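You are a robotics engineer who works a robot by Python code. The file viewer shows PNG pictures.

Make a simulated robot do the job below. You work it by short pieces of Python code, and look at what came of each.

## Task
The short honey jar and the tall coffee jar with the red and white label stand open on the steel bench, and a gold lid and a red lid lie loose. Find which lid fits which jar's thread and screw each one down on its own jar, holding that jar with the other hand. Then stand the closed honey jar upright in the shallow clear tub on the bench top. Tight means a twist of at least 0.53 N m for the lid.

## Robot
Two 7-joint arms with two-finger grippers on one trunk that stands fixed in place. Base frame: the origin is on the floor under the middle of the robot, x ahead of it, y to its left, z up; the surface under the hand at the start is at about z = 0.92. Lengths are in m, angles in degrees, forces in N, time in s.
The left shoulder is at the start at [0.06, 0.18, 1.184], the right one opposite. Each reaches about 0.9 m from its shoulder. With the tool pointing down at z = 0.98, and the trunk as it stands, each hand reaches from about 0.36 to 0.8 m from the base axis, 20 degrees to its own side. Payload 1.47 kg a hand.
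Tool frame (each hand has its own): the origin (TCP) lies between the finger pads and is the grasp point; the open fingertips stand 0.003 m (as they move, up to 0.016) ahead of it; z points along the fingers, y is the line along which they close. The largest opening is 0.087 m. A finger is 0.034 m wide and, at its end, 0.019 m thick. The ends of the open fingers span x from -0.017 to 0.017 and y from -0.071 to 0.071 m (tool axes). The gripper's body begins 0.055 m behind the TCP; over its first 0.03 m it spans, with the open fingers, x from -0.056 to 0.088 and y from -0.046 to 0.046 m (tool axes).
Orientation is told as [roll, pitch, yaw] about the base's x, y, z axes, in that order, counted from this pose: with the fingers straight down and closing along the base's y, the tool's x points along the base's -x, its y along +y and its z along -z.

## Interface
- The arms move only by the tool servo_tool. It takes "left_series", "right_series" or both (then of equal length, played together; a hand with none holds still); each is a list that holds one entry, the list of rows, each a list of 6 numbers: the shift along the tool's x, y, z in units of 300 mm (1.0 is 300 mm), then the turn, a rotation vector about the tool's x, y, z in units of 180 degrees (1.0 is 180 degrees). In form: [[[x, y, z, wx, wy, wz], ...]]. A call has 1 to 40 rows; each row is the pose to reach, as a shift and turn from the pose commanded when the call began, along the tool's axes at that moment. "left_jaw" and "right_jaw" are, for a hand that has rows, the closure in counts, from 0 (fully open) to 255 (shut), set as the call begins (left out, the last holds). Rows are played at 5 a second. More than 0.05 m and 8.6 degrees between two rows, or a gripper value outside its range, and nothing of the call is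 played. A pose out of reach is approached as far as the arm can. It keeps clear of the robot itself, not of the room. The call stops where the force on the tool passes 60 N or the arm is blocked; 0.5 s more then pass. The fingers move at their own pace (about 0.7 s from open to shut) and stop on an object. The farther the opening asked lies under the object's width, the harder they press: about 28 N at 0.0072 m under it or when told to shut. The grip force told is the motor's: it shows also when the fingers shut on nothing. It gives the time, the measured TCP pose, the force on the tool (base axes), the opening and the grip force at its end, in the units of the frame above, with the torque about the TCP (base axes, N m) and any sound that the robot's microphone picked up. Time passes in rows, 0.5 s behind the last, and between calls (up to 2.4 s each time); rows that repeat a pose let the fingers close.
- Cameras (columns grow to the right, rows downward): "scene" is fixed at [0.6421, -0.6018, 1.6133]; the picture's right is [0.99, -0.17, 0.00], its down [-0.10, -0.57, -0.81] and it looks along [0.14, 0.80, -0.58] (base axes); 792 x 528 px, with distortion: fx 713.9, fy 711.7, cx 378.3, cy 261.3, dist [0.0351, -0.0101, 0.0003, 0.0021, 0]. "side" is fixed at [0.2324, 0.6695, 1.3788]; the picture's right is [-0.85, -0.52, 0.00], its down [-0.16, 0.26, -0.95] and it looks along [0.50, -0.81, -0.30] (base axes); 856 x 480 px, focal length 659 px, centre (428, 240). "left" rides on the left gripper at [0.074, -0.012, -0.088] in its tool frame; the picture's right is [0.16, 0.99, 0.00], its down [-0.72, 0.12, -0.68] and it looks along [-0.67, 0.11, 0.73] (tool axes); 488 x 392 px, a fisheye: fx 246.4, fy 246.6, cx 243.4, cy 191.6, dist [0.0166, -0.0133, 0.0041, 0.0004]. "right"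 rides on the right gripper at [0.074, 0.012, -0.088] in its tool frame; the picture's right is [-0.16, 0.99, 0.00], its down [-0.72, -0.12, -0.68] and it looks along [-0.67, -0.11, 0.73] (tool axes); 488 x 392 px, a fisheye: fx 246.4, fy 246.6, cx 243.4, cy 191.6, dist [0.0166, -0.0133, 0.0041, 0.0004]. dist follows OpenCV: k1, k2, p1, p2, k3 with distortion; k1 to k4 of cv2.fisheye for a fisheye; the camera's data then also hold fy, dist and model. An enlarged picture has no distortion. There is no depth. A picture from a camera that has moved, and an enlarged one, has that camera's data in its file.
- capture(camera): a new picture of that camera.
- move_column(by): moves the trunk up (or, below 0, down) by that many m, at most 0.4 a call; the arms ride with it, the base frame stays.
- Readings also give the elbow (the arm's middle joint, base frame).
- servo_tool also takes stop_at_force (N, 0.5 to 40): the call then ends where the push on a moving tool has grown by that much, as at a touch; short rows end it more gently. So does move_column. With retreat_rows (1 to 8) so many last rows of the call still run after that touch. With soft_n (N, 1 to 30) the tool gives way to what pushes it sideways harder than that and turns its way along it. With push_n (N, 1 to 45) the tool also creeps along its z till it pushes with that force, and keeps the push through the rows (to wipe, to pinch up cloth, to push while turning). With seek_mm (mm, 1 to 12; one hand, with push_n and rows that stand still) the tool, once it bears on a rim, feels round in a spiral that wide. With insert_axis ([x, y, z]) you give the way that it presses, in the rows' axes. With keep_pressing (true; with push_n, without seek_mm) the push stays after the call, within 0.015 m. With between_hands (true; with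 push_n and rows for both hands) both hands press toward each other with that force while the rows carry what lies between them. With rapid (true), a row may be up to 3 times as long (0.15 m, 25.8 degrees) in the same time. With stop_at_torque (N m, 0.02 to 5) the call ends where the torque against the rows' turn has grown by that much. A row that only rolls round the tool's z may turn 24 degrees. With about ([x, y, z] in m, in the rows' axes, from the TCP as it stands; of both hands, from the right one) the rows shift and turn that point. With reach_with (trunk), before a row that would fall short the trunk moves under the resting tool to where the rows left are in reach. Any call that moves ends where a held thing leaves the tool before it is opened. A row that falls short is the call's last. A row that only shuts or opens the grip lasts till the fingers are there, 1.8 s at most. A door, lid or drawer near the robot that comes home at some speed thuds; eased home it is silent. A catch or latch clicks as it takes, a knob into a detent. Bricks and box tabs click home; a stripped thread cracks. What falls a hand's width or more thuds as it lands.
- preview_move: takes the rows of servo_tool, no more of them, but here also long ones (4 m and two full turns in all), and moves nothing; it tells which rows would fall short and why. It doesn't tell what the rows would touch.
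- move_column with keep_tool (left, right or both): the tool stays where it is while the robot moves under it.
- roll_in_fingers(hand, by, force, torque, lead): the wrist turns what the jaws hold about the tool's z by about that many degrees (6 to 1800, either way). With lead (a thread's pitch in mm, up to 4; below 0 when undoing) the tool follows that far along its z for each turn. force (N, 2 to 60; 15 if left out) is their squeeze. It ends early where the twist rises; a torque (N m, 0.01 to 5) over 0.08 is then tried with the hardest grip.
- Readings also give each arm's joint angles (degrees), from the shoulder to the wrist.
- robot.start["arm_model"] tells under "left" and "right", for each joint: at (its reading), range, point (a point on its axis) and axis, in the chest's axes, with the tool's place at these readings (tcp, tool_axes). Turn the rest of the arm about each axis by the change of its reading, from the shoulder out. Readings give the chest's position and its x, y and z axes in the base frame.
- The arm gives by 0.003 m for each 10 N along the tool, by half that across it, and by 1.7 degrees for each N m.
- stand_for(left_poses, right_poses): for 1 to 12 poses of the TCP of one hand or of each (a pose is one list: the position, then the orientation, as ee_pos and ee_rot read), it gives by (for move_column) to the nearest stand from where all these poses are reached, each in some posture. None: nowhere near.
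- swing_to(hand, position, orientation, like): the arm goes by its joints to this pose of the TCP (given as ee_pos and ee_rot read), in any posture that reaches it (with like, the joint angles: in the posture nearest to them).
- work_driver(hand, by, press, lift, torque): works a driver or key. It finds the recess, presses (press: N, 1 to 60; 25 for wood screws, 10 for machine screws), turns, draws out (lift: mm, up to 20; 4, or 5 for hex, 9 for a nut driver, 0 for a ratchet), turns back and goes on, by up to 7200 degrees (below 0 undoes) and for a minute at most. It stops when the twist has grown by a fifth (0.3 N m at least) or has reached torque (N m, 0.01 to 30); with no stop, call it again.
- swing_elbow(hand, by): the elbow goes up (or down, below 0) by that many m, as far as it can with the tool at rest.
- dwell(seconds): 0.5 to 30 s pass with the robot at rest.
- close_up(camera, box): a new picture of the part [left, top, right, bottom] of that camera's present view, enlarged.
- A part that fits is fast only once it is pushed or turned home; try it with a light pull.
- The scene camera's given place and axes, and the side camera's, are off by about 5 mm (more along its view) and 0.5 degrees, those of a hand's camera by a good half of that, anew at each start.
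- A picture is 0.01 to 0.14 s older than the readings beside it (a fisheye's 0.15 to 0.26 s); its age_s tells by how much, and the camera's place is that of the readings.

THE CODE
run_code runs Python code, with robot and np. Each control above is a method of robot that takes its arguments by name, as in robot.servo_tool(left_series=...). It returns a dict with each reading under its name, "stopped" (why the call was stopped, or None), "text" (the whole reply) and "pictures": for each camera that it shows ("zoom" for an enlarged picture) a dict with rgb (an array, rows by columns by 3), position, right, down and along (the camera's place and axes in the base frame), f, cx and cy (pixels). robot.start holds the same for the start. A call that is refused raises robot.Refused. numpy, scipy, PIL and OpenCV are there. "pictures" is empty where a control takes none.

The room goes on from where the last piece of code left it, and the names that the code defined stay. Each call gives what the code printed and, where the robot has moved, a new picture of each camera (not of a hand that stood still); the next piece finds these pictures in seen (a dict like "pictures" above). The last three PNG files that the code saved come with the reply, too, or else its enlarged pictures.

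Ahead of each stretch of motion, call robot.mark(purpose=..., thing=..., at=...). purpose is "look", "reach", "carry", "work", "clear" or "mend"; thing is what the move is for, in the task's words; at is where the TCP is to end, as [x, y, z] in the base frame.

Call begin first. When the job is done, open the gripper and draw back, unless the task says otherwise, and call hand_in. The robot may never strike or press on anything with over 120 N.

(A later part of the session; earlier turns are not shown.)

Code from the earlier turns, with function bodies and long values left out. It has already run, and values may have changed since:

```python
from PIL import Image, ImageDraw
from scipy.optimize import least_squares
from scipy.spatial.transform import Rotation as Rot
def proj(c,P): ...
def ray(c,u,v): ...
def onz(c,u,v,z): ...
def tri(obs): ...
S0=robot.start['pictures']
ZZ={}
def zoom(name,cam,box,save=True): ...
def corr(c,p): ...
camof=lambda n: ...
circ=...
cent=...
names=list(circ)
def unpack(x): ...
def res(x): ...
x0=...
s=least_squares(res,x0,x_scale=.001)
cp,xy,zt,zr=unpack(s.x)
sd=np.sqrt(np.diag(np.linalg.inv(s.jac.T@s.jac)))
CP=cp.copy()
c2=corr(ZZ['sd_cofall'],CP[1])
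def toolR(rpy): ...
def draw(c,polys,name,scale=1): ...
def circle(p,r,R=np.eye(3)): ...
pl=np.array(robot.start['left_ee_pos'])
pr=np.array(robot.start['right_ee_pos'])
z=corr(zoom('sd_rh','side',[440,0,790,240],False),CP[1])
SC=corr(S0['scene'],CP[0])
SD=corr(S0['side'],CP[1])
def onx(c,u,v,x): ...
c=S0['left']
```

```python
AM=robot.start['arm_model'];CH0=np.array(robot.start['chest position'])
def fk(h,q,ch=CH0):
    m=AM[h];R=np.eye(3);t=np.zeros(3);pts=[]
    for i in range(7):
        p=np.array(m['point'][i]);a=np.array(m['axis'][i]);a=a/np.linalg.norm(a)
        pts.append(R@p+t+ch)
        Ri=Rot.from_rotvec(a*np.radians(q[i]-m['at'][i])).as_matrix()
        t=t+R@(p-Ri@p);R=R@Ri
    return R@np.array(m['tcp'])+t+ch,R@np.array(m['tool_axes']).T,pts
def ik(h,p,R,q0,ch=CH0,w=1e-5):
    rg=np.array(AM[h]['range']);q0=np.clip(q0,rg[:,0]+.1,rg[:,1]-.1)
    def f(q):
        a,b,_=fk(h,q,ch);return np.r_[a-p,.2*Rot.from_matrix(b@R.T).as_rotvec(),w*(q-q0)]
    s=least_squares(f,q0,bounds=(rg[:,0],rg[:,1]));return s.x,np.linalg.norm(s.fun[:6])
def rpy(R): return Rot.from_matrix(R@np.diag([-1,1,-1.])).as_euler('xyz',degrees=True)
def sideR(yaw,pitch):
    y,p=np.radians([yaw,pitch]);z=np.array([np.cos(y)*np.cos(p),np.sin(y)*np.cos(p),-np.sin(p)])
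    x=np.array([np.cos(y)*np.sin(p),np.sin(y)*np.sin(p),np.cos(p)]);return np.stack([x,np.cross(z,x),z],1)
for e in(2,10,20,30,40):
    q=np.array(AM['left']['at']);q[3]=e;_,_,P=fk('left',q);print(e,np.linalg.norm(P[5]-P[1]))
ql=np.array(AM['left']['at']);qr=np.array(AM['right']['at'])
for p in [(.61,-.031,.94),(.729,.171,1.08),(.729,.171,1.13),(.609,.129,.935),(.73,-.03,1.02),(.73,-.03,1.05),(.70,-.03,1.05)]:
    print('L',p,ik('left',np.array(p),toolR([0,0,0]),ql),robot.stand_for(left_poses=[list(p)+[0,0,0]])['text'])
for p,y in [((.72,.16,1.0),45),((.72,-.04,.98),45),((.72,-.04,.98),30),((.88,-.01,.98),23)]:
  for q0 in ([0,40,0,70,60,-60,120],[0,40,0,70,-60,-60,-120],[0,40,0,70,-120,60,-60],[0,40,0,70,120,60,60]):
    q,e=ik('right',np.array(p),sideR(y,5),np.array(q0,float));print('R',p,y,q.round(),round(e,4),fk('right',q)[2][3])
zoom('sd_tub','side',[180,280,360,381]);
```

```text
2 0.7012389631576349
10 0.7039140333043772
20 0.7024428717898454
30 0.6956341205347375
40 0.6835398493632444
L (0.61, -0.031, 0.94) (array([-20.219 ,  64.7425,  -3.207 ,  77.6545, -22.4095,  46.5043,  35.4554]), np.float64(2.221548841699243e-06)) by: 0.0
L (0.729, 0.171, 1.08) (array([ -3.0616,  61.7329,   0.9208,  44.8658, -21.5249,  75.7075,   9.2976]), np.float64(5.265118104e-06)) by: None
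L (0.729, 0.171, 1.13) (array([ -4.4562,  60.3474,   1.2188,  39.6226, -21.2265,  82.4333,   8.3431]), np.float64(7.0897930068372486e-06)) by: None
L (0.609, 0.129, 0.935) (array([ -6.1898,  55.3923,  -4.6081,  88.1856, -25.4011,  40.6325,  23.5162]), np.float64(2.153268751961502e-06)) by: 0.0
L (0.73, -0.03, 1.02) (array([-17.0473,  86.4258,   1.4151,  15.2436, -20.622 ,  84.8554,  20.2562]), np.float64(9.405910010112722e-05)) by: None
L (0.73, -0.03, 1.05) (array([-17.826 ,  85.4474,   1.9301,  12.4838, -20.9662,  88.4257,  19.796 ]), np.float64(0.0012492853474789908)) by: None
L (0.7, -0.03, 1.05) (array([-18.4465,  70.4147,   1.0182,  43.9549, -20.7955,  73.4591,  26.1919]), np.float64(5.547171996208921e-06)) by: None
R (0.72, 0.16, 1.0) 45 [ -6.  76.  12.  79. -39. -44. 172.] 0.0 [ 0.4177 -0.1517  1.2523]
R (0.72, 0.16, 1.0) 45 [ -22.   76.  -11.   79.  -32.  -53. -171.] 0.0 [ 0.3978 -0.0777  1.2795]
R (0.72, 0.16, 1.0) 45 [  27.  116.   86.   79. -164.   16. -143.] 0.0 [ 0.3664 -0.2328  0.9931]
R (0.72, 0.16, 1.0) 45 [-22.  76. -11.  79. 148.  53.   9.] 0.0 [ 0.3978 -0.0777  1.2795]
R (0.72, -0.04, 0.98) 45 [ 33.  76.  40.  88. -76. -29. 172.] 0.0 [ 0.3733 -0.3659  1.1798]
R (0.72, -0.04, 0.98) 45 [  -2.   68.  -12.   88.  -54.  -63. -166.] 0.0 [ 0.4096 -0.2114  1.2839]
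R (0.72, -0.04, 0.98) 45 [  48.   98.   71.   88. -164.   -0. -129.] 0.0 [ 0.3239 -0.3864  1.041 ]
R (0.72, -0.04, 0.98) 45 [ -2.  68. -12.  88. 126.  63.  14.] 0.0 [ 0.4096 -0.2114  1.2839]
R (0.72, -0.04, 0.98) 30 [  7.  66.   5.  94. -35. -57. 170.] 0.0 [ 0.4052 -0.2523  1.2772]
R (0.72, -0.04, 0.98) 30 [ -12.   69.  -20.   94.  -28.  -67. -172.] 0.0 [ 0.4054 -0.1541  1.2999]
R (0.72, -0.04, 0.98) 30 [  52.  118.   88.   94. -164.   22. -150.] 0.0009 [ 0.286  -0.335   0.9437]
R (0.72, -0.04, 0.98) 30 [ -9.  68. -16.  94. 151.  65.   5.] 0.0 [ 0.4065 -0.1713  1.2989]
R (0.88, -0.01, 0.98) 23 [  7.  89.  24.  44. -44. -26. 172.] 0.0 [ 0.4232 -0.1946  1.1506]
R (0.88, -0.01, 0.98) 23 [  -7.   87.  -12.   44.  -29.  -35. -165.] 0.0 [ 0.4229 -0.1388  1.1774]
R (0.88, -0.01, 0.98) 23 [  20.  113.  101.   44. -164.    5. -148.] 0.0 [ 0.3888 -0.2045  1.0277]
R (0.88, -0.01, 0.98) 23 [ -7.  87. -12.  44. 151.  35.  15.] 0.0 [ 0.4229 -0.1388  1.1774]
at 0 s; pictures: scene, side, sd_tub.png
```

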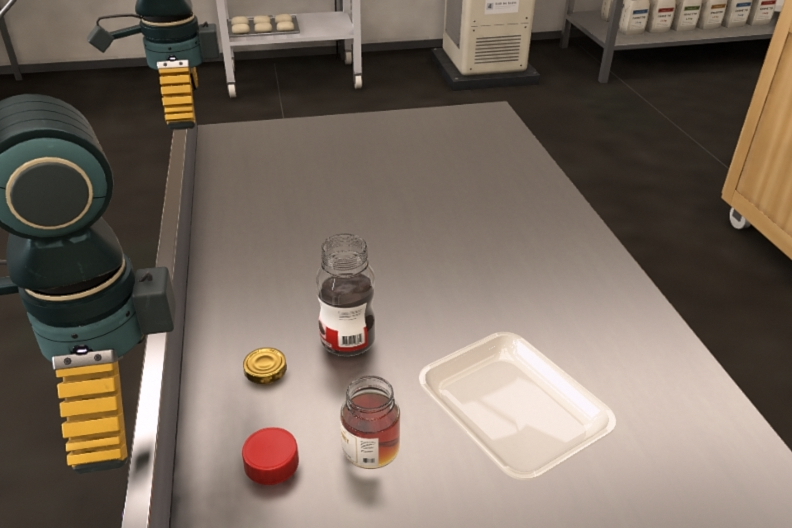

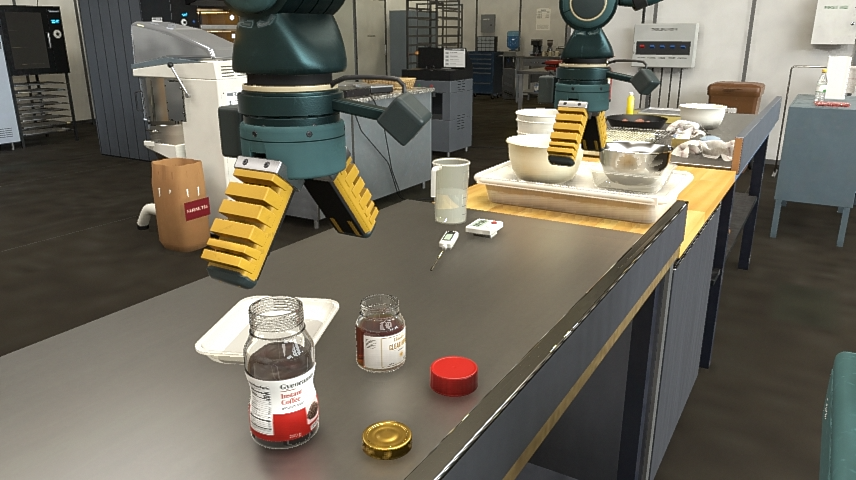

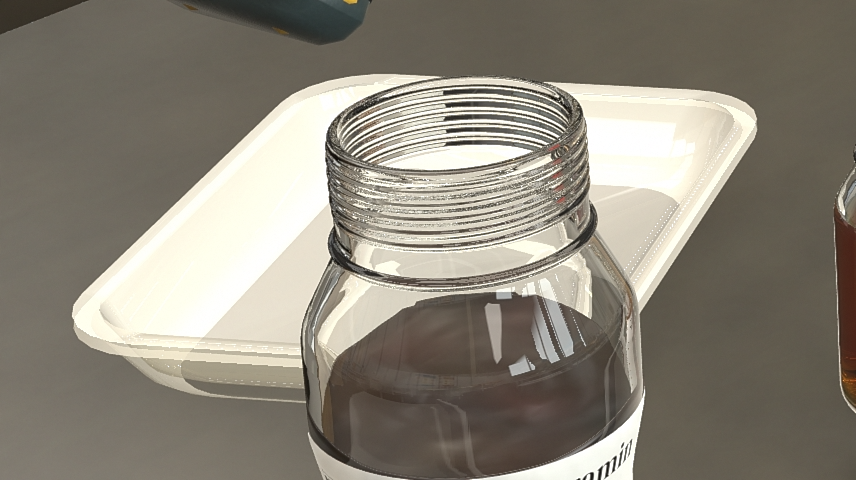

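```python
def row(p0,R0,p,R): return list(R0.T@(np.array(p)-p0)/.3)+list(Rot.from_matrix(R0.T@R).as_rotvec()/np.pi)
D=toolR([0,0,0])
for p in [(.729,.171,1.08),(.729,.171,1.12),(.71,.171,1.12),(.69,.171,1.12),(.73,-.03,1.03),(.70,-.03,1.04),(.68,-.03,1.04)]:
    print(p,robot.preview_move(left_series=[[row(pl,D,p,D)]])['text'],robot.stand_for(left_poses=[list(p)+[0,0,0]])['text'])
for p in [(.73,-.03,1.03),(.71,-.03,1.04),(.69,-.03,1.04)]:
    print('R',p,robot.preview_move(right_series=[[row(pr,D,p,D)]])['text'])
# tub
tp={'sc_tub':[(88,180),(115,137),(220,85),(320,40),(350,37),(400,53),(540,165),(672,275),(688,305),(672,344),(560,412),(445,481),(405,487),(345,462),(220,335),(100,215)],'sd_tub':[(73,312),(180,195),(290,95),(370,74),(690,88),(757,120),(700,225),(130,350),(250,354)]}
def rt(x):
    r=[]
    for im,pts in tp.items():
        c=corr(ZZ[im],CP[camof(im)])
        for p in pts:
            P=onz(c,*p,x[2])[:2]-x[:2];ca,sa=np.cos(x[3]),np.sin(x[3])
            q=np.abs([ca*P[0]+sa*P[1],-sa*P[0]+ca*P[1]])-x[4:6]+x[6]
            r.append(np.linalg.norm(np.maximum(q,0))+min(max(q),0)-x[6])
    return r
s=least_squares(rt,[.917,-.005,.95,.4,.08,.11,.02]);print(s.x,np.degrees(s.x[3]),np.abs(s.fun).max());TUB=s.x
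def sil(c,u,v,ax):
    d=ray(c,u,v);o=c['position'];t=((ax-o[:2])@d[:2])/(d[:2]@d[:2]);P=o+t*d
    return np.array([np.linalg.norm(P[:2]-ax),P[2]])
c=corr(ZZ['sd_cofall'],CP[1])
print([sil(c,*p,xy[0]) for p in [(312,125),(298,165),(295,190),(299,240),(310,280),(314,305),(310,350),(314,400),(472,105),(497,165),(501,215),(496,260),(506,310),(512,380)]])
c=corr(ZZ['sd_hon'],CP[1])
print([sil(c,*p,xy[1]) for p in [(293,130),(275,175),(270,200),(273,300),(277,390),(508,120),(530,170),(535,200),(536,370)]])
```

```text
(0.729, 0.171, 1.08) every row is in reach by: None
(0.729, 0.171, 1.12) every row is in reach by: None
(0.71, 0.171, 1.12) every row is in reach by: 0.0
(0.69, 0.171, 1.12) every row is in reach by: 0.0
(0.73, -0.03, 1.03) every row is in reach by: None
(0.7, -0.03, 1.04) every row is in reach by: None
(0.68, -0.03, 1.04) every row is in reach by: 0.0
R (0.73, -0.03, 1.03) every row is in reach
R (0.71, -0.03, 1.04) every row is in reach
R (0.69, -0.03, 1.04) every row is in reach
[ 0.9158 -0.0033  0.949   0.4169  0.0867  0.1067  0.0347] 23.884877584331434 0.0021110893657642626
[array([0.0311, 1.0566]), array([0.0378, 1.0402]), array([0.0398, 1.0296]), array([0.04  , 1.0075]), array([0.0372, 0.9888]), array([0.0365, 0.9772]), array([0.0397, 0.9571]), array([0.0399, 0.9335]), array([0.0313, 1.0583]), array([0.0398, 1.0311]), array([0.0403, 1.0084]), array([0.0372, 0.9878]), array([0.0402, 0.9642]), array([0.041 , 0.9306])]
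[array([0.0282, 1.0015]), array([0.0333, 0.9889]), array([0.0348, 0.9817]), array([0.035 , 0.9524]), array([0.0347, 0.9256]), array([0.0286, 1.0025]), array([0.0343, 0.988 ]), array([0.0355, 0.9793]), array([0.0353, 0.9288])]
at 0 s; pictures: scene, side
```

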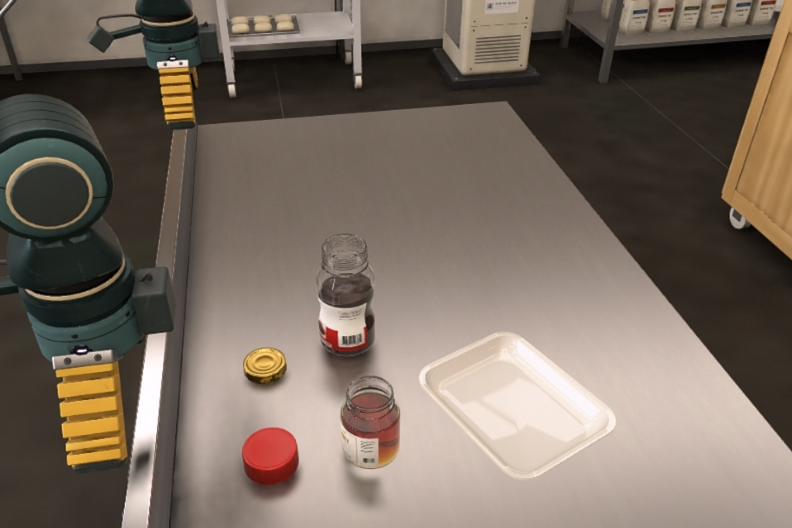

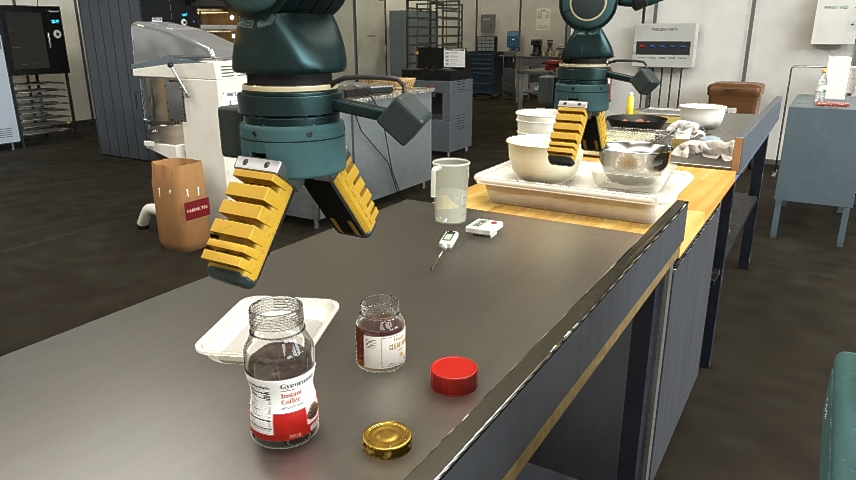

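```python
from scipy.spatial.transform import Slerp
from scipy.special import comb
CMD={'left':(np.array([.5413,.3295,1.2246]),D.copy()),'right':(np.array([.5113,-.1909,1.2173]),D.copy())}
LAST=robot.start
def Dz(psi): return toolR([0,0,psi])
def ease(n,a=.25):
    t=np.linspace(0,1,2001);v=np.minimum(1,np.minimum(t,1-t)/a);v=np.sin(v*np.pi/2);s=np.cumsum(v);s=(s-s[0])/(s[-1]-s[0])
    return np.interp(np.arange(1,n+1)/n,t,s)
def bez(P,s):
    P=np.array(P,float);k=len(P)-1;t=np.linspace(0,1,400)
    C=sum(comb(k,i)*((1-t)**(k-i)*t**i)[:,None]*P[i] for i in range(k+1))
    L=np.r_[0,np.cumsum(np.linalg.norm(np.diff(C,axis=0),axis=1))]
    if L[-1]<1e-9: return np.repeat(P[:1],len(s),0)
    return np.stack([np.interp(s,L/L[-1],C[:,j]) for j in range(3)],1)
def path(h,pts,R=None,n=10,rend=1.,rstart=0.):
    p0,R0=CMD[h];s=ease(n);P=bez([p0]+list(pts),s)
    R=R0 if R is None else R
    Rs=Slerp([0,1],Rot.from_matrix([R0,R]))(np.clip((s-rstart)/(rend-rstart),0,1)).as_matrix()
    return list(zip(P,Rs))
def series(L=None,R=None):
    a={}
    for h,T in(('left',L),('right',R)):
        if T is not None: a[h+'_series']=[[[float(v) for v in row(*CMD[h],p,r)] for p,r in T]]
    return a
def steps(h,T):
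    T=[CMD[h]]+list(T)
    return max(np.linalg.norm(a[0]-b[0]) for a,b in zip(T,T[1:])),max(np.degrees(Rot.from_matrix(a[1].T@b[1]).magnitude()) for a,b in zip(T,T[1:]))
def meas(h,r=None):
    r=r or LAST;return np.array(r[h+'_ee_pos']),toolR(r[h+'_ee_rot'])
def go(L=None,R=None,sync=False,**k):
    global LAST
    r=robot.servo_tool(**series(L,R),**k);LAST=r
    for h,T in(('left',L),('right',R)):
        if T is not None:
            CMD[h]=meas(h) if (r['stopped'] or sync) else (np.array(T[-1][0]),np.array(T[-1][1]))
            print('cmd',h,CMD[h][0],rpy(CMD[h][1]))
    print(r['text']);return r
RED=np.array([.610,-.0313]);GOLD=np.array([.6093,.1294]);COF=np.array([.7288,.1711]);HON=np.array([.730,-.030])
T=path('left',[(.60,.08,1.17),(*RED,1.12),(*RED,.985)],Dz(120),n=22,rend=.92)
print(steps('left',T));print(robot.preview_move(**series(T))['text'])
for p,R in T: print(p,rpy(R)[2].round(),p+R@[.085,-.012,-.09])
```

```text
(np.float64(0.026548172678885564), np.float64(7.245245049392139))
every row is in reach
[0.5422 0.3259 1.2238] 1.0 [0.4574 0.3123 1.3138]
[0.5446 0.3154 1.2215] 4.0 [0.4607 0.2974 1.3115]
[0.5484 0.2989 1.2178] 9.0 [0.4663 0.274  1.3078]
[0.5533 0.2777 1.2128] 15.0 [0.4742 0.2443 1.3028]
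[0.5586 0.2536 1.207 ] 22.0 [0.4842 0.2108 1.297 ]
[0.5641 0.2284 1.2006] 29.0 [0.4956 0.1767 1.2906]
[0.5695 0.2033 1.1937] 36.0 [0.5081 0.1434 1.2837]
[0.5747 0.1784 1.1864] 44.0 [0.5213 0.1111 1.2764]
[0.5797 0.1535 1.1784] 51.0 [0.5352 0.0801 1.2684]
[0.5845 0.1289 1.1697] 58.0 [0.5496 0.0505 1.2597]
[0.589  0.1047 1.1599] 65.0 [0.5643 0.0224 1.2499]
[0.5933 0.0809 1.149 ] 73.0 [ 0.5792 -0.0038  1.239 ]
[0.5973 0.0579 1.1364] 80.0 [ 0.594  -0.0279  1.2264]
[0.6008 0.036  1.1217] 87.0 [ 0.6084 -0.0495  1.2117]
[0.6039 0.0159 1.1046] 94.0 [ 0.6222 -0.0679  1.1946]
[ 0.6064 -0.0014  1.0848] 101.0 [ 0.6351 -0.0823  1.1748]
[ 0.6082 -0.0151  1.0622] 109.0 [ 0.6468 -0.0918  1.1522]
[ 0.6093 -0.0242  1.0386] 116.0 [ 0.6569 -0.0957  1.1286]
[ 0.6098 -0.029   1.0169] 120.0 [ 0.6627 -0.0966  1.1069]
[ 0.61   -0.0308  0.9997] 120.0 [ 0.6628 -0.0985  1.0897]
[ 0.61   -0.0313  0.9887] 120.0 [ 0.6629 -0.0989  1.0787]
[ 0.61   -0.0313  0.985 ] 120.0 [ 0.6629 -0.0989  1.075 ]
at 0 s; pictures: scene, side
```

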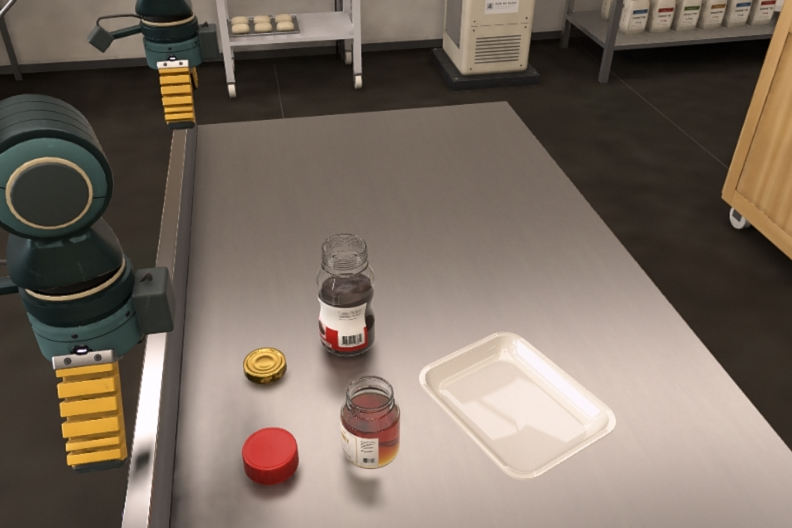

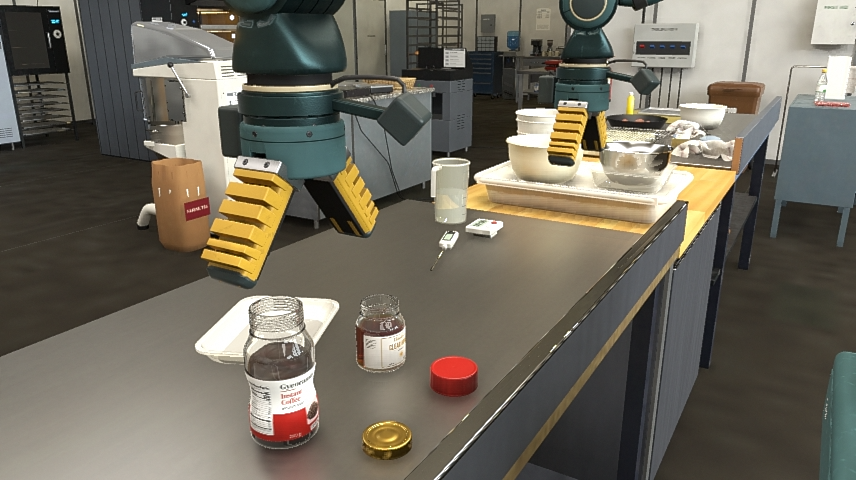

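```python
robot.mark(purpose='reach',thing='red lid',at=[*RED,.94])
r=go(T,left_jaw=40)
zoom('sd_1','side',[350,270,570,405]);zoom('l_1','left',[110,40,380,280]);zoom('sc_1','scene',[170,340,410,500]);
```

```text
cmd left [ 0.61   -0.0313  0.985 ] [  0.   0. 120.]
time: 4.8
left_ee_pos: [0.6098, -0.0319, 0.9873]
left_ee_rot: [-0.1, -0.2, 120.0]
left_wrist_force: [0.1, -0.2, -0.7]
left_moment: [-0.01, 0.03, 0.0]
left_opening: 0.0745
left_grip_force: 2.5
left_joint angles: [-30.0, 61.2, -16.8, 78.6, -5.6, 48.8, 144.7]
left_elbow: [0.3595, 0.0804, 1.3748]
right_ee_pos: [0.5122, -0.1914, 1.2171]
right_ee_rot: [0.0, -0.1, -0.1]
right_wrist_force: [0.3, 0.8, 0.2]
right_moment: [0.03, 0.0, -0.02]
right_opening: 0.0866
right_grip_force: 0.1
right_joint angles: [-8.1, 16.7, 0.5, 100.8, -21.8, 67.2, 17.9]
right_elbow: [0.1977, -0.2775, 1.5098]
left joints allow a turn about the tool's z of: [350.0, -60.0]
trunk travel left (down, up): [-0.183, 0.047]
chest position: [0.0291, 0.0013, 1.1841]
chest axes: [[1.0, 0.0, 0.0], [0.0, 1.0, 0.0001], [0.0, -0.0001, 1.0]]
at 5 s; pictures: scene, left, side, sd_1.png, l_1.png, sc_1.png
```

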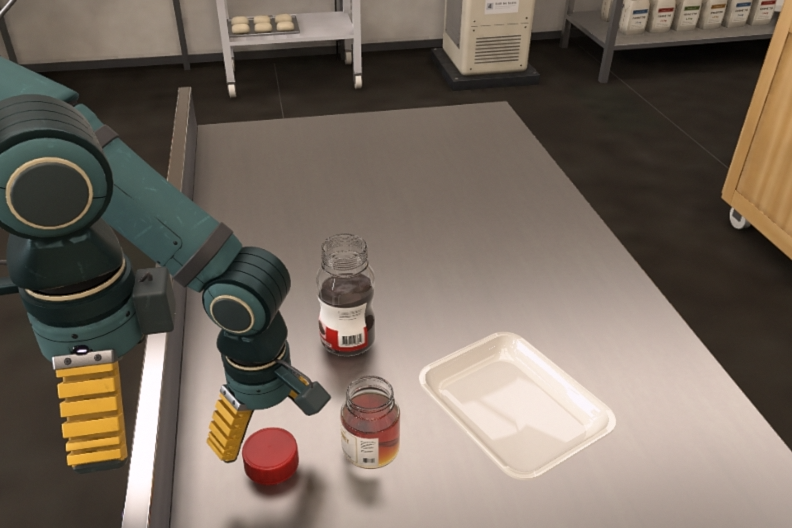

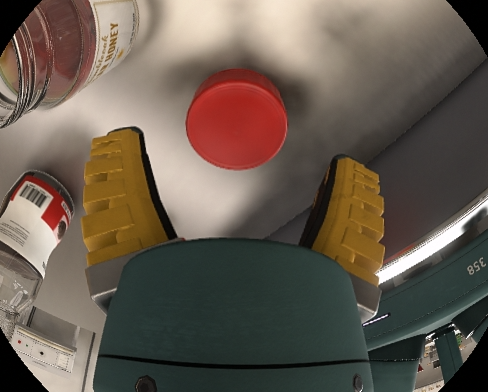

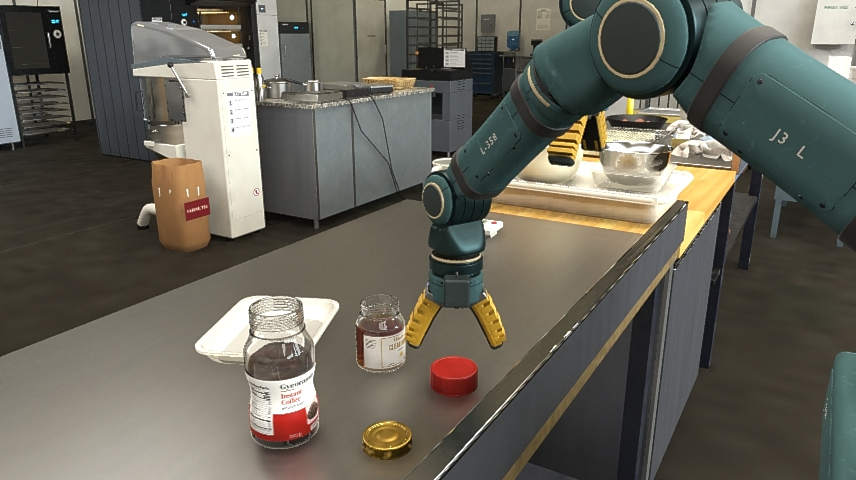

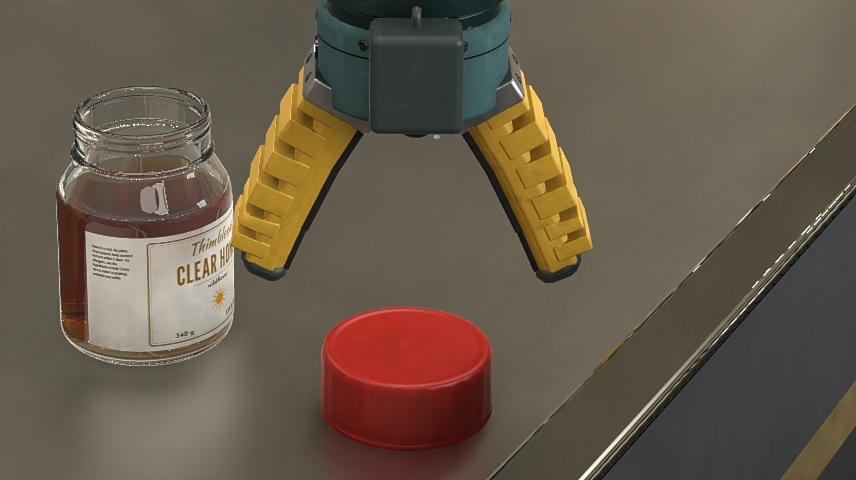

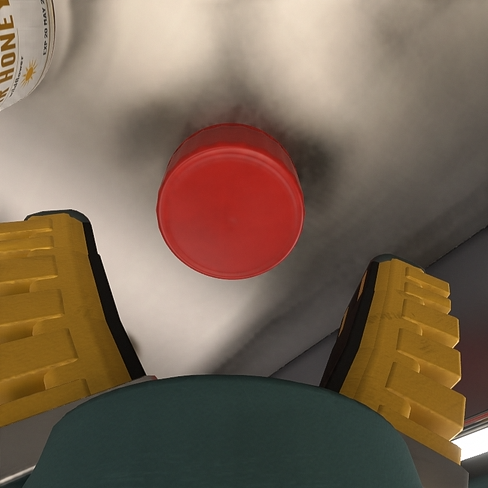

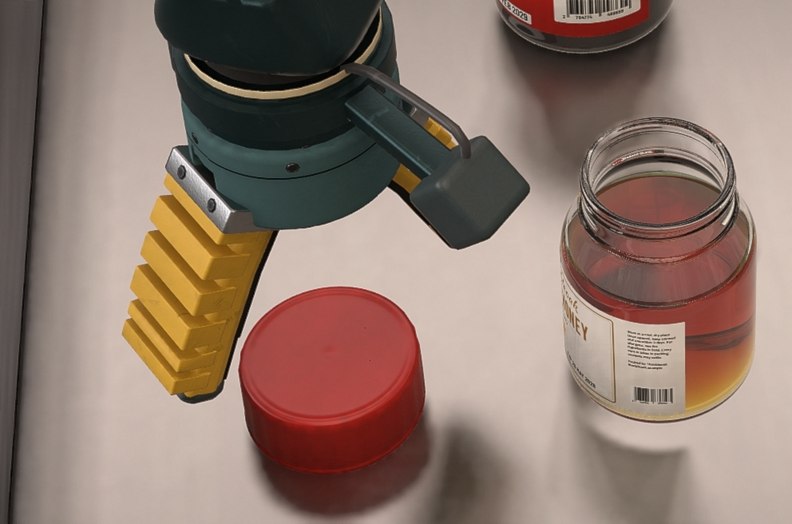

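```python
R1=r
zoom('sd_1r','side',[400,235,510,315]);zoom('sc_1r','scene',[200,335,320,415]);zoom('sc_1rr','scene',[0,235,190,375]);
for n in('l_a','l_1','r_a'): print({k:v for k,v in ZZ[n].items() if k!='rgb'})
print(fk('left',r['left_joint angles'])[0])
```

```text
{'position': array([0.4675, 0.3182, 1.3121]), 'right': array([-0.1567,  0.9876, -0.0002]), 'down': array([0.7231, 0.1149, 0.6812]), 'along': array([ 0.6728,  0.1066, -0.7321]), 'f': 366.8, 'cx': 576.3, 'cy': 417.4, 'age_s': 0.232}
{'position': array([ 0.6559, -0.0895,  1.0757]), 'right': array([-0.7777, -0.6286, -0.0021]), 'down': array([-0.4602,  0.5672,  0.683 ]), 'along': array([-0.4281,  0.5321, -0.7305]), 'f': 343.2, 'cx': 240.1, 'cy': 309.2, 'age_s': 0.235}
{'position': array([ 0.4371, -0.1803,  1.3057]), 'right': array([0.1578, 0.9874, 0.0008]), 'down': array([ 0.7226, -0.1161,  0.6815]), 'along': array([ 0.673 , -0.1069, -0.7319]), 'f': 330.5, 'cx': -92.3, 'cy': 353.5, 'age_s': 0.209}
[ 0.609  -0.0302  0.9877]
at 5 s; pictures: sd_1r.png, sc_1r.png, sc_1rr.png
```

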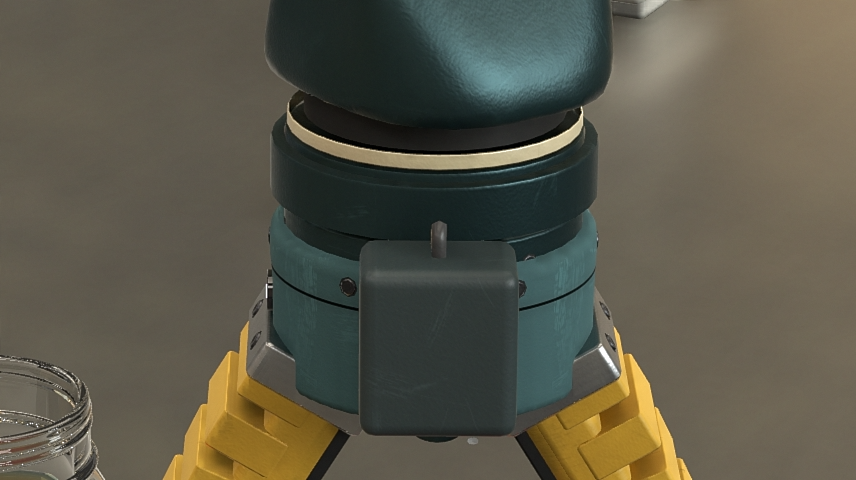

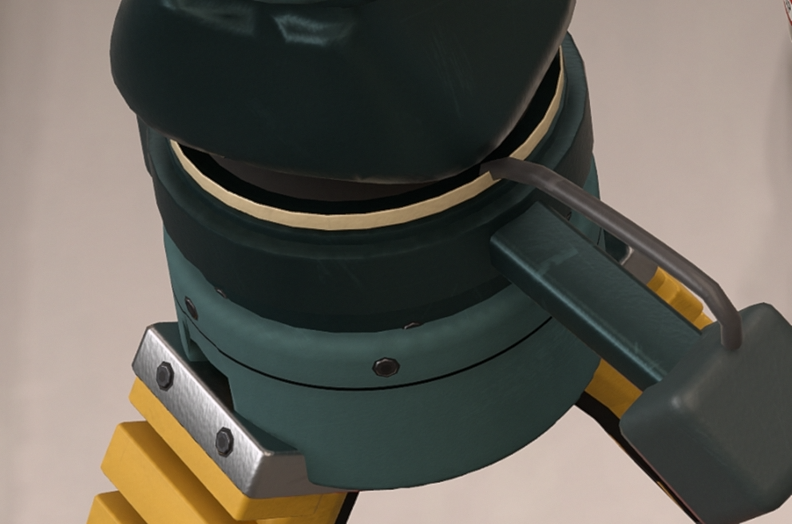

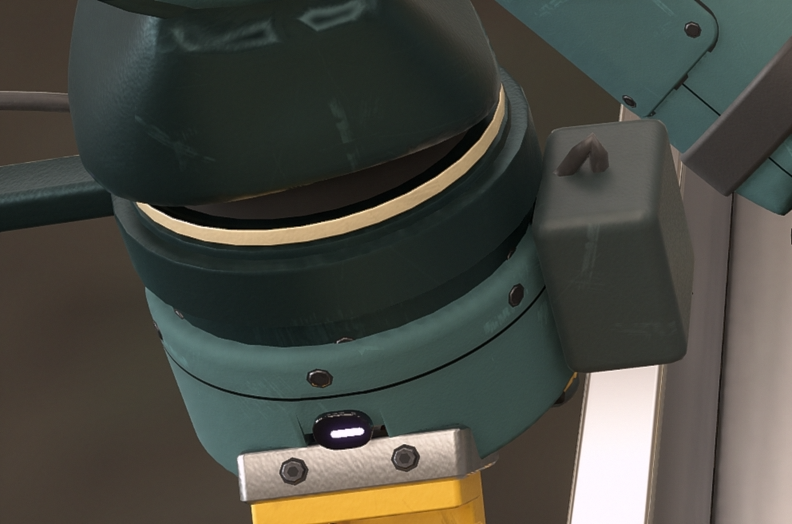

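```python
ZZ['l_0']=S0['left'];ZZ['r_0']=S0['right'];ZZ['l_1f']=seen['left'] if 'left' in seen else R1['pictures']['left']
def cam(im,cp=None):
    cp=CP if cp is None else cp;c=ZZ[im];i=camof(im);p=cp[i]
    if i>=2:
        M=np.stack([c['right'],c['down'],c['along']],1);p=np.r_[M@p[:3],M@p[3:]]
    return corr(c,p)
def onplane(c,u,v,p,n):
    d=ray(c,u,v);return c['position']+d*((p-c['position'])@n)/(d@n)
TT=np.linspace(0,2*np.pi,721)
def cdist(c,pt,p,r,R=np.eye(3)):
    # signed metric miss between a pixel ray and a circle
    C=np.array(p)+(R@np.stack([r*np.cos(TT),r*np.sin(TT),0*TT])).T-c['position'];d=ray(c,*pt)
    Q=C-np.outer(C@d,d);i=np.argmin((Q[:-1]**2).sum(1));t=Q[i+1]-Q[i-1 if i else -2]
    return np.cross(Q[i],t/np.linalg.norm(t))@d
p1=(np.array([.6094,-.0312,.9875]),Dz(120));pL0=(np.array([.5413,.3297,1.2246]),D);pR0=(np.array([.5114,-.1913,1.2174]),D)
rings=[{'sd_1r':(p1,[(288,113),(330,146),(435,162),(540,149),(582,117)]),'sc_1r':(p1,[(173,148),(240,203),(340,222),(450,200),(540,130),(562,65)]),
 'sc_1rr':(pR0,[(142,208),(250,238),(380,214),(470,156),(502,98)]),'sd_lh':(pL0,[(294,141),(444,139),(369,143)]),'sd_rh':(pR0,[(316,131),(413,130),(365,132)])},
 {'sd_1r':(p1,[(273,270),(320,298),(355,308),(520,308),(570,293),(594,274)]),'sc_1r':(p1,[(215,360),(280,383),(360,389),(460,370),(550,318)]),
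 'sc_1rr':(pR0,[(170,360),(280,400),(400,382),(500,332),(545,290)])}]
circ['red_top'][3]['l_1']=[(158,208),(303,208),(231,279)];cent['red_top']['l_1']=(232,219);circ['red_bot'][3]['l_1']=[(232,124)]
def res2(x):
    cp,xy,zt,zr=unpack(x[:-4]);r=[];rg=x[-4:].reshape(2,2)
    for i,s in enumerate([1,1,.55,.55]): r+=list(cp[i,:3]/(.004*s))+list(cp[i,3:]/(np.radians(.35)*s))
    r.append((zt-.92)/.004)
    for j,n in enumerate(names):
        o,z0,r0,ob=circ[n];z=zr[j,0] if z0 else zt+(.002 if o<2 else .0005)
        if not z0:r.append(zr[j,0])
        for im,pts in ob.items():
            c=cam(im,cp)
            for p in pts: r.append(cdist(c,p,[*xy[o],z],zr[j,1])/.0005)
        for im,p in cent.get(n,{}).items():
            r+=list((onz(cam(im,cp),*p,z)[:2]-xy[o])/(.0015 if im[-1]=='a' else .0006))
    for k in(0,1):
        for im,((p,R),pts) in rings[k].items():
            c=cam(im,cp)
            for pt in pts:r.append(cdist(c,pt,p-R[:,2]*rg[k,0],rg[k,1],R)/.0012)
    return np.array(r)
s=least_squares(res2,np.r_[np.zeros(24),xy.ravel(),zt,zr.ravel(),.118,.032,.083,.036],x_scale=.001,diff_step=None,max_nfev=15);XB=s.x
cp,xy,zt,zr=unpack(s.x[:-4]);CP=cp.copy();sd=np.sqrt(np.diag(np.linalg.inv(s.jac.T@s.jac)))
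print(s.cost,cp,xy,zt,sd[24:33],s.x[-4:],sep='\n');print(dict(zip(names,zr)))
c=cam('sd_1')
for pt in [(360,135),(330,183),(303,232),(287,268),(275,281),(232,246),(465,135),(520,232),(537,270),(593,247)]:
    print(pt,p1[1].T@(onplane(c,*pt,p1[0]-.016*p1[1][:,0],p1[1][:,0])-p1[0]))
```

```text
23.443043996259014
[[ 0.0021  0.0038 -0.0022 -0.0002  0.0038 -0.0018]
 [-0.0052  0.0013 -0.0028  0.0007 -0.0017 -0.0032]
 [ 0.0001 -0.0014 -0.0002  0.0018 -0.0001 -0.0004]
 [ 0.0013  0.0031 -0.0009  0.0006  0.0074  0.0041]]
[[ 0.7294  0.1719]
 [ 0.7301 -0.029 ]
 [ 0.6093  0.131 ]
 [ 0.61   -0.0299]]
0.9183753153461666
[0.0008 0.0009 0.0006 0.0007 0.0007 0.0007 0.0005 0.0006 0.0016]
[0.1173 0.0315 0.0862 0.0369]
{'cof_top': array([1.0812, 0.03  ]), 'hon_top': array([1.0143, 0.0269]), 'gold_top': array([0.9318, 0.0288]), 'red_top': array([0.9443, 0.0315]), 'gold_bot': array([0.    , 0.0294]), 'red_bot': array([-0.    ,  0.0326]), 'hon_bot': array([0.    , 0.0331]), 'cof_bot': array([0.    , 0.0387])}
(360, 135) [-0.016  -0.0193 -0.0497]
(330, 183) [-0.016  -0.0301 -0.0307]
(303, 232) [-0.016 -0.04  -0.011]
(287, 268) [-0.016  -0.046   0.0037]
(275, 281) [-0.016  -0.0505  0.009 ]
(232, 246) [-0.016  -0.0662 -0.0051]
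(465, 135) [-0.016   0.0187 -0.0499]
(520, 232) [-0.016   0.0395 -0.0116]
(537, 270) [-0.016   0.0461  0.0038]
(593, 247) [-0.016   0.0663 -0.0057]
at 5 s; pictures: none, as the robot has not moved
```

```python
COF,HON,GOLD,RED=xy.copy()
robot.mark(purpose='reach',thing='red lid',at=[*RED,.937])
go(path('left',[(*RED,.937)],n=5))
r=go([CMD['left']],left_jaw=255);R2=r
zoom('sd_2','side',[380,320,530,412]);zoom('l_2','left',[110,60,380,280]);
```

```text
cmd left [ 0.61   -0.0299  0.937 ] [  0.   0. 120.]
time: 6.3
left_ee_pos: [0.6096, -0.0314, 0.9361]
left_ee_rot: [-0.1, -0.2, 120.0]
left_wrist_force: [-0.2, 0.1, 0.5]
left_moment: [0.0, 0.01, 0.0]
left_opening: 0.0745
left_grip_force: 2.4
left_joint angles: [-28.5, 66.2, -16.9, 78.0, -5.0, 44.2, 144.2]
left_elbow: [0.3699, 0.0722, 1.3427]
right_ee_pos: [0.5122, -0.1912, 1.2172]
right_ee_rot: [0.0, -0.1, -0.1]
right_wrist_force: [0.2, -0.2, -0.2]
right_moment: [0.03, 0.01, -0.02]
right_opening: 0.0866
right_grip_force: 0.1
right_joint angles: [-8.1, 16.7, 0.5, 100.8, -21.8, 67.2, 17.9]
right_elbow: [0.1977, -0.2775, 1.5098]
left joints allow a turn about the tool's z of: [350.0, -60.0]
trunk travel left (down, up): [-0.183, 0.047]
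chest position: [0.0291, 0.0014, 1.1841]
chest axes: [[1.0, 0.0, 0.0], [0.0, 1.0, 0.0], [0.0, 0.0, 1.0]]
cmd left [ 0.61   -0.0299  0.937 ] [  0.   0. 120.]
time: 7.5
left_ee_pos: [0.6096, -0.0316, 0.9361]
left_ee_rot: [-0.1, -0.2, 120.0]
left_wrist_force: [0.6, 0.1, 0.3]
left_mean force: [-0.12, 0.05, -0.02]
left_moment: [0.01, 0.0, 0.0]
left_opening: 0.0645
left_grip_force: 25.0
left_joint angles: [-28.5, 66.2, -16.9, 78.0, -5.0, 44.2, 144.2]
left_elbow: [0.3699, 0.0722, 1.3427]
right_ee_pos: [0.5122, -0.1913, 1.2171]
right_ee_rot: [0.0, -0.1, -0.1]
right_wrist_force: [0.1, 0.2, 0.1]
right_mean force: [0.09, 0.04, -0.26]
right_moment: [0.0, -0.02, 0.0]
right_opening: 0.0866
right_grip_force: 0.1
right_joint angles: [-8.1, 16.7, 0.5, 100.8, -21.8, 67.2, 17.9]
right_elbow: [0.1977, -0.2775, 1.5098]
left joints allow a turn about the tool's z of: [350.0, -60.0]
trunk travel left (down, up): [-0.183, 0.047]
chest position: [0.0291, 0.0014, 1.1841]
chest axes: [[1.0, 0.0, 0.0], [0.0, 1.0, 0.0], [0.0, 0.0, 1.0]]
at 8 s; pictures: scene, left, side, sd_2.png, l_2.png
```

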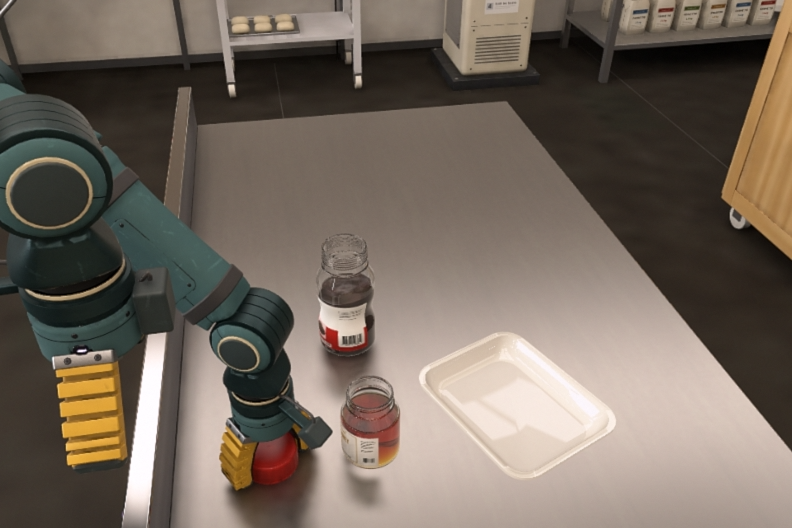

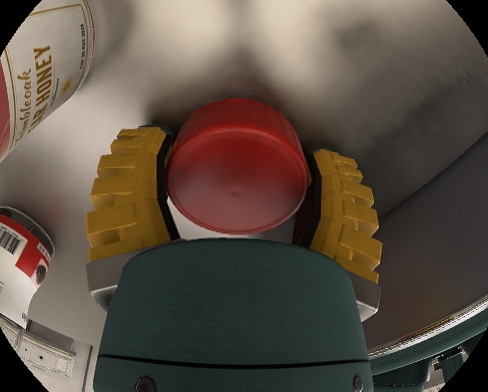

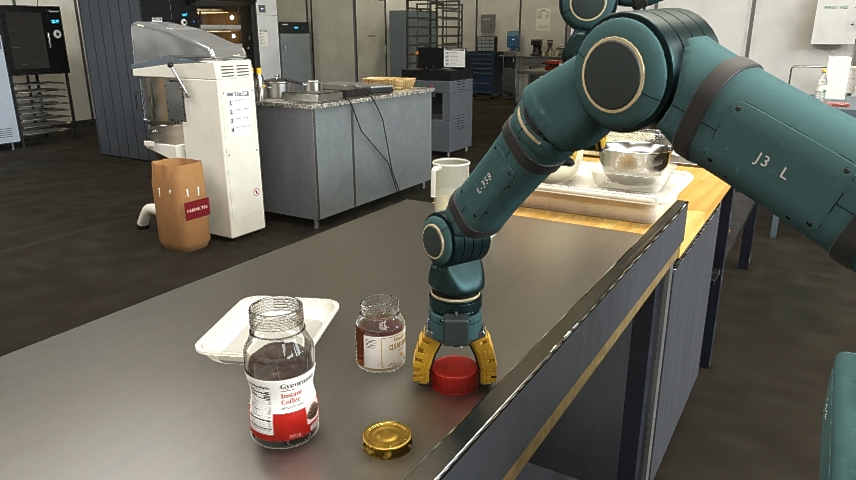

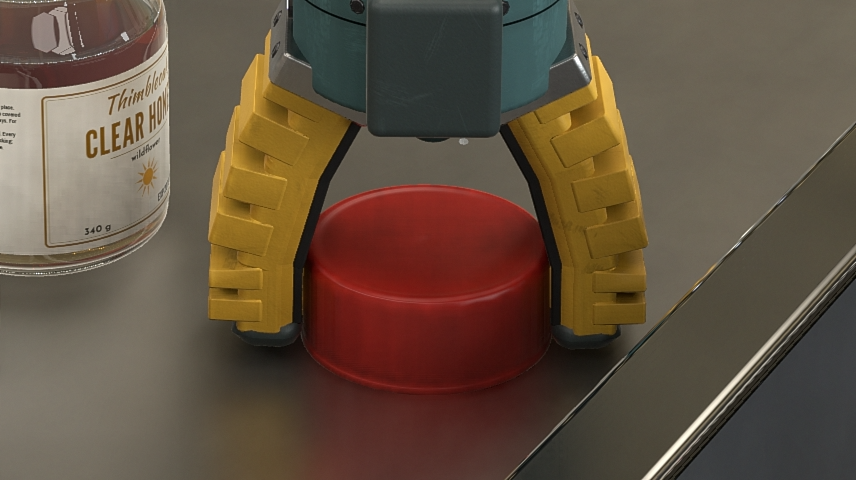

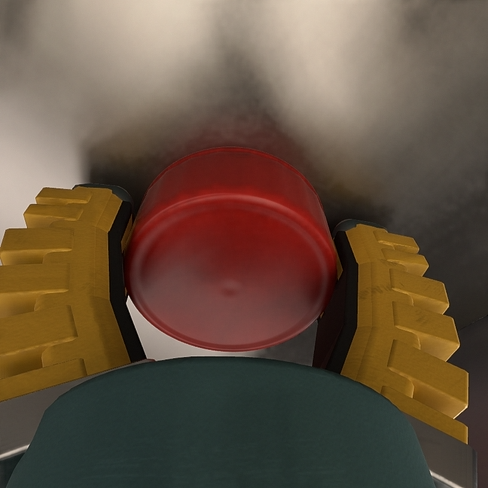

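```python
def fitc(obs,x0,r=None,z=None):
    def f(x): return [cdist(cam(im),pt,[x[0],x[1],x[2] if z is None else z],x[3] if r is None else r) for im,pts in obs.items() for pt in pts]+list(1e-4*(x-np.array(x0)))
    s=least_squares(f,x0,x_scale=.001);return s.x,np.abs(s.fun).max()
def campose(im):
    c=ZZ[im];h='left' if im[0]=='l' else 'right';c0=S0[h];p0=(pL0 if h=='left' else pR0)[0]
    M=lambda c:np.stack([c['right'],c['down'],c['along']],1)
    Q=M(c)@M(c0).T;return c['position']+Q@(p0-c0['position']),Q@D
x,e=fitc({'l_2':[(127,275),(336,280),(231,351),(231,193)]},[.61,-.03,.945,.0315],r=.0315);print(x,e,campose('l_2')[0],campose('l_1')[0]);print(onz(cam('l_2'),231,290,.9445),onz(cam('sd_2'),426,238,.9445))
def segd(a,b,c,d):
    t=np.linspace(0,1,12)[:,None];A=a+(b-a)*t;B=c+(d-c)*t
    return np.linalg.norm(A[:,None]-B[None],axis=2).min()
def caps(h,q,fw=.064):
    p,R,P=fk(h,q);W=lambda v:p+R@np.array(v)
    return [(P[1],P[3],.055),(P[3],P[5],.045),(P[5],W([0,0,-.09]),.04),(W([.04,0,-.1]),W([.082,0,-.096]),.025),(W([-.04,0,-.08]),W([-.04,0,-.1]),.018),(W([0,.03,-.055]),W([0,fw,-.005]),.02),(W([0,-.03,-.055]),W([0,-fw,-.005]),.02)]
def check(TL,TR,obst,fl=.047,fr=.064):
    ql=np.array(LAST['left_joint angles']);qr=np.array(LAST['right_joint angles']);n=len(TL or TR)
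    for i in range(n):
        el=er=0
        if TL: ql,el=ik('left',*TL[i],ql)
        if TR: qr,er=ik('right',*TR[i],qr)
        A=caps('left',ql,fl);B=caps('right',qr,fr)
        arms=min(segd(a[0],a[1],b[0],b[1])-a[2]-b[2] for a in A[1:] for b in B[1:])
        def ob(A):
            o=[min(segd(a[0],a[1],np.r_[c,.92],np.r_[c,zt_-.02])-a[2]-r_ for a in A) for c,zt_,r_ in obst]
            t=np.linspace(0,1,20)[:,None]
            o.append(min((np.hypot(np.maximum(0,abs(P[:,0]-.485)-.011),np.maximum(0,P[:,2]-1.02))).min()-a[2] for a in A for P in [a[0]+(a[1]-a[0])*t]))
            return (np.array(o)*1000).round()
        print(i,'arms',round(arms*1000),'L',ob(A),'R',ob(B),qr.round() if TR else ql.round(),round(el,4),round(er,4))
def dirv(y): return np.array([np.cos(np.radians(y)),np.sin(np.radians(y))])
RS=sideR(55,1);pre=COF-.062*dirv(55)
TL=path('left',[(*RED,1.10),(.66,.07,1.18),(*COF,1.17),(*COF,1.113)],Dz(140),n=17);TL+= [TL[-1]]*9
TR=path('right',[(.60,-.10,1.22),(*pre,1.22),(*pre,1.012)],RS,n=26,rend=.86)
print(steps('left',TL),steps('right',TR));print(robot.preview_move(**series(TL,TR))['text'])
check(TL,TR,[(COF,1.083,.04),(HON,1.016,.035)])
for p,R in TL[:17]: print(p,np.linalg.norm(p[:2]-COF))
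```

```text
[ 0.6099 -0.0278  0.9482  0.0315] 0.00016202492937750996 [ 0.6106 -0.0289  0.9381] [ 0.6091 -0.031   0.9884]
[ 0.6075 -0.024   0.9445] [ 0.611  -0.0334  0.9445]
(np.float64(0.027775407705211554), np.float64(1.4376839196048725)) (np.float64(0.02230867679899983), np.float64(7.735647747642099))
every row is in reach
0 arms 66 L [135.  28.  53.] R [340. 273. 182.] [ -8.  17.   0. 100. -21.  67.  18.] 0.0 0.0
1 arms 58 L [134.  28.  54.] R [333. 268. 181.] [ -7.  18.   1.  98. -19.  68.  19.] 0.0 0.0
2 arms 45 L [131.  28.  55.] R [322. 260. 178.] [ -7.  20.   1.  95. -15.  70.  20.] 0.0 0.0
3 arms 32 L [125.  30.  58.] R [307. 251. 176.] [ -6.  23.   1.  92. -11.  71.  22.] 0.0 0.0
4 arms 20 L [116.  39.  65.] R [291. 242. 172.] [-6. 25.  2. 89. -6. 72. 24.] 0.0 0.0
5 arms 13 L [104.  53.  78.] R [274. 232. 169.] [-5. 28.  3. 85. -1. 73. 27.] 0.0 0.0
6 arms 11 L [90. 72. 97.] R [258. 224. 166.] [-4. 31.  3. 83.  5. 73. 31.] 0.0 0.0
7 arms 11 L [ 77.  93. 117.] R [242. 216. 163.] [-3. 33.  4. 81. 10. 72. 34.] 0.0 0.0
8 arms 15 L [ 64. 115. 137.] R [227. 209. 160.] [-2. 35.  5. 80. 15. 70. 38.] 0.0 0.0
9 arms 17 L [ 53. 131. 156.] R [212. 202. 157.] [-1. 37.  7. 79. 21. 68. 40.] 0.0 0.0
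10 arms 23 L [ 45. 140. 174.] R [197. 189. 154.] [-0. 39.  8. 79. 26. 64. 43.] 0.0 0.0
11 arms 35 L [ 38. 150. 189.] R [182. 178. 152.] [ 1. 41.  9. 80. 32. 60. 45.] 0.0 0.0
12 arms 49 L [ 34. 158. 202.] R [166. 169. 149.] [ 2. 43. 11. 81. 37. 56. 45.] 0.0 0.0
13 arms 61 L [ 30. 163. 210.] R [150. 155. 147.] [ 3. 45. 14. 82. 44. 51. 45.] 0.0 0.0
14 arms 65 L [ 24. 161. 211.] R [133. 135. 144.] [ 4. 47. 17. 84. 50. 45. 43.] 0.0 0.0
15 arms 59 L [ 16. 155. 208.] R [115. 116. 142.] [ 7. 50. 21. 85. 58. 40. 40.] 0.0 0.0
16 arms 55 L [ 12. 152. 206.] R [ 96.  98. 139.] [ 9. 54. 26. 87. 66. 34. 34.] 0.0 0.0
17 arms 46 L [ 12. 152. 206.] R [ 78.  83. 134.] [13. 58. 31. 88. 77. 29. 25.] 0.0 0.0
18 arms 37 L [ 12. 152. 206.] R [ 61.  73. 105.] [15. 63. 35. 89. 92. 27. 12.] 0.0 0.0
19 arms 34 L [ 12. 152. 206.] R [47. 68. 76.] [ 14.  67.  35.  90. 108.  30.  -1.] 0.0 0.0
20 arms 39 L [ 12. 152. 206.] R [37. 63. 54.] [ 14.  70.  34.  90. 116.  33.  -7.] 0.0 0.0
21 arms 51 L [ 12. 152. 206.] R [35. 54. 42.] [ 14.  72.  34.  88. 115.  34.  -7.] 0.0 0.0
22 arms 63 L [ 12. 152. 206.] R [33. 48. 32.] [ 14.  74.  33.  86. 114.  35.  -7.] 0.0 0.0
23 arms 66 L [ 12. 152. 206.] R [33. 44. 24.] [ 14.  76.  33.  85. 113.  35.  -7.] 0.0 0.0
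24 arms 67 L [ 12. 152. 206.] R [33. 43. 20.] [ 14.  77.  32.  85. 113.  36.  -7.] 0.0 0.0
25 arms 67 L [ 12. 152. 206.] R [33. 42. 18.] [ 14.  77.  32.  85. 113.  36.  -7.] 0.0 0.0
[ 0.61   -0.0299  0.9421] 0.2344886795550654
[ 0.6102 -0.0294  0.9567] 0.23390146633778744
[ 0.6113 -0.0273  0.9787] 0.23161824891343633
[ 0.6137 -0.0227  1.0047] 0.22645964818291697
[ 0.6176 -0.0153  1.0312] 0.21804476109655263
[ 0.6231 -0.005   1.0564] 0.20637262737730502
[0.6303 0.0081 1.0798] 0.1914097466123192
[0.6391 0.024  1.1008] 0.17327702544315002
[0.6495 0.0423 1.1189] 0.15224654201897234
[0.6614 0.0626 1.1336] 0.12871327391858822
[0.6744 0.0846 1.1445] 0.10315389630151144
[0.6885 0.1077 1.1508] 0.07612718884226749
[0.7031 0.1313 1.1515] 0.04841613376561115
[0.7169 0.1528 1.1449] 0.02280400653653459
[0.7262 0.1671 1.1313] 0.005764113098249754
[0.7292 0.1716 1.118 ] 0.0003733027722394269
[0.7294 0.1719 1.113 ] 0.0
at 8 s; pictures: scene, side
```

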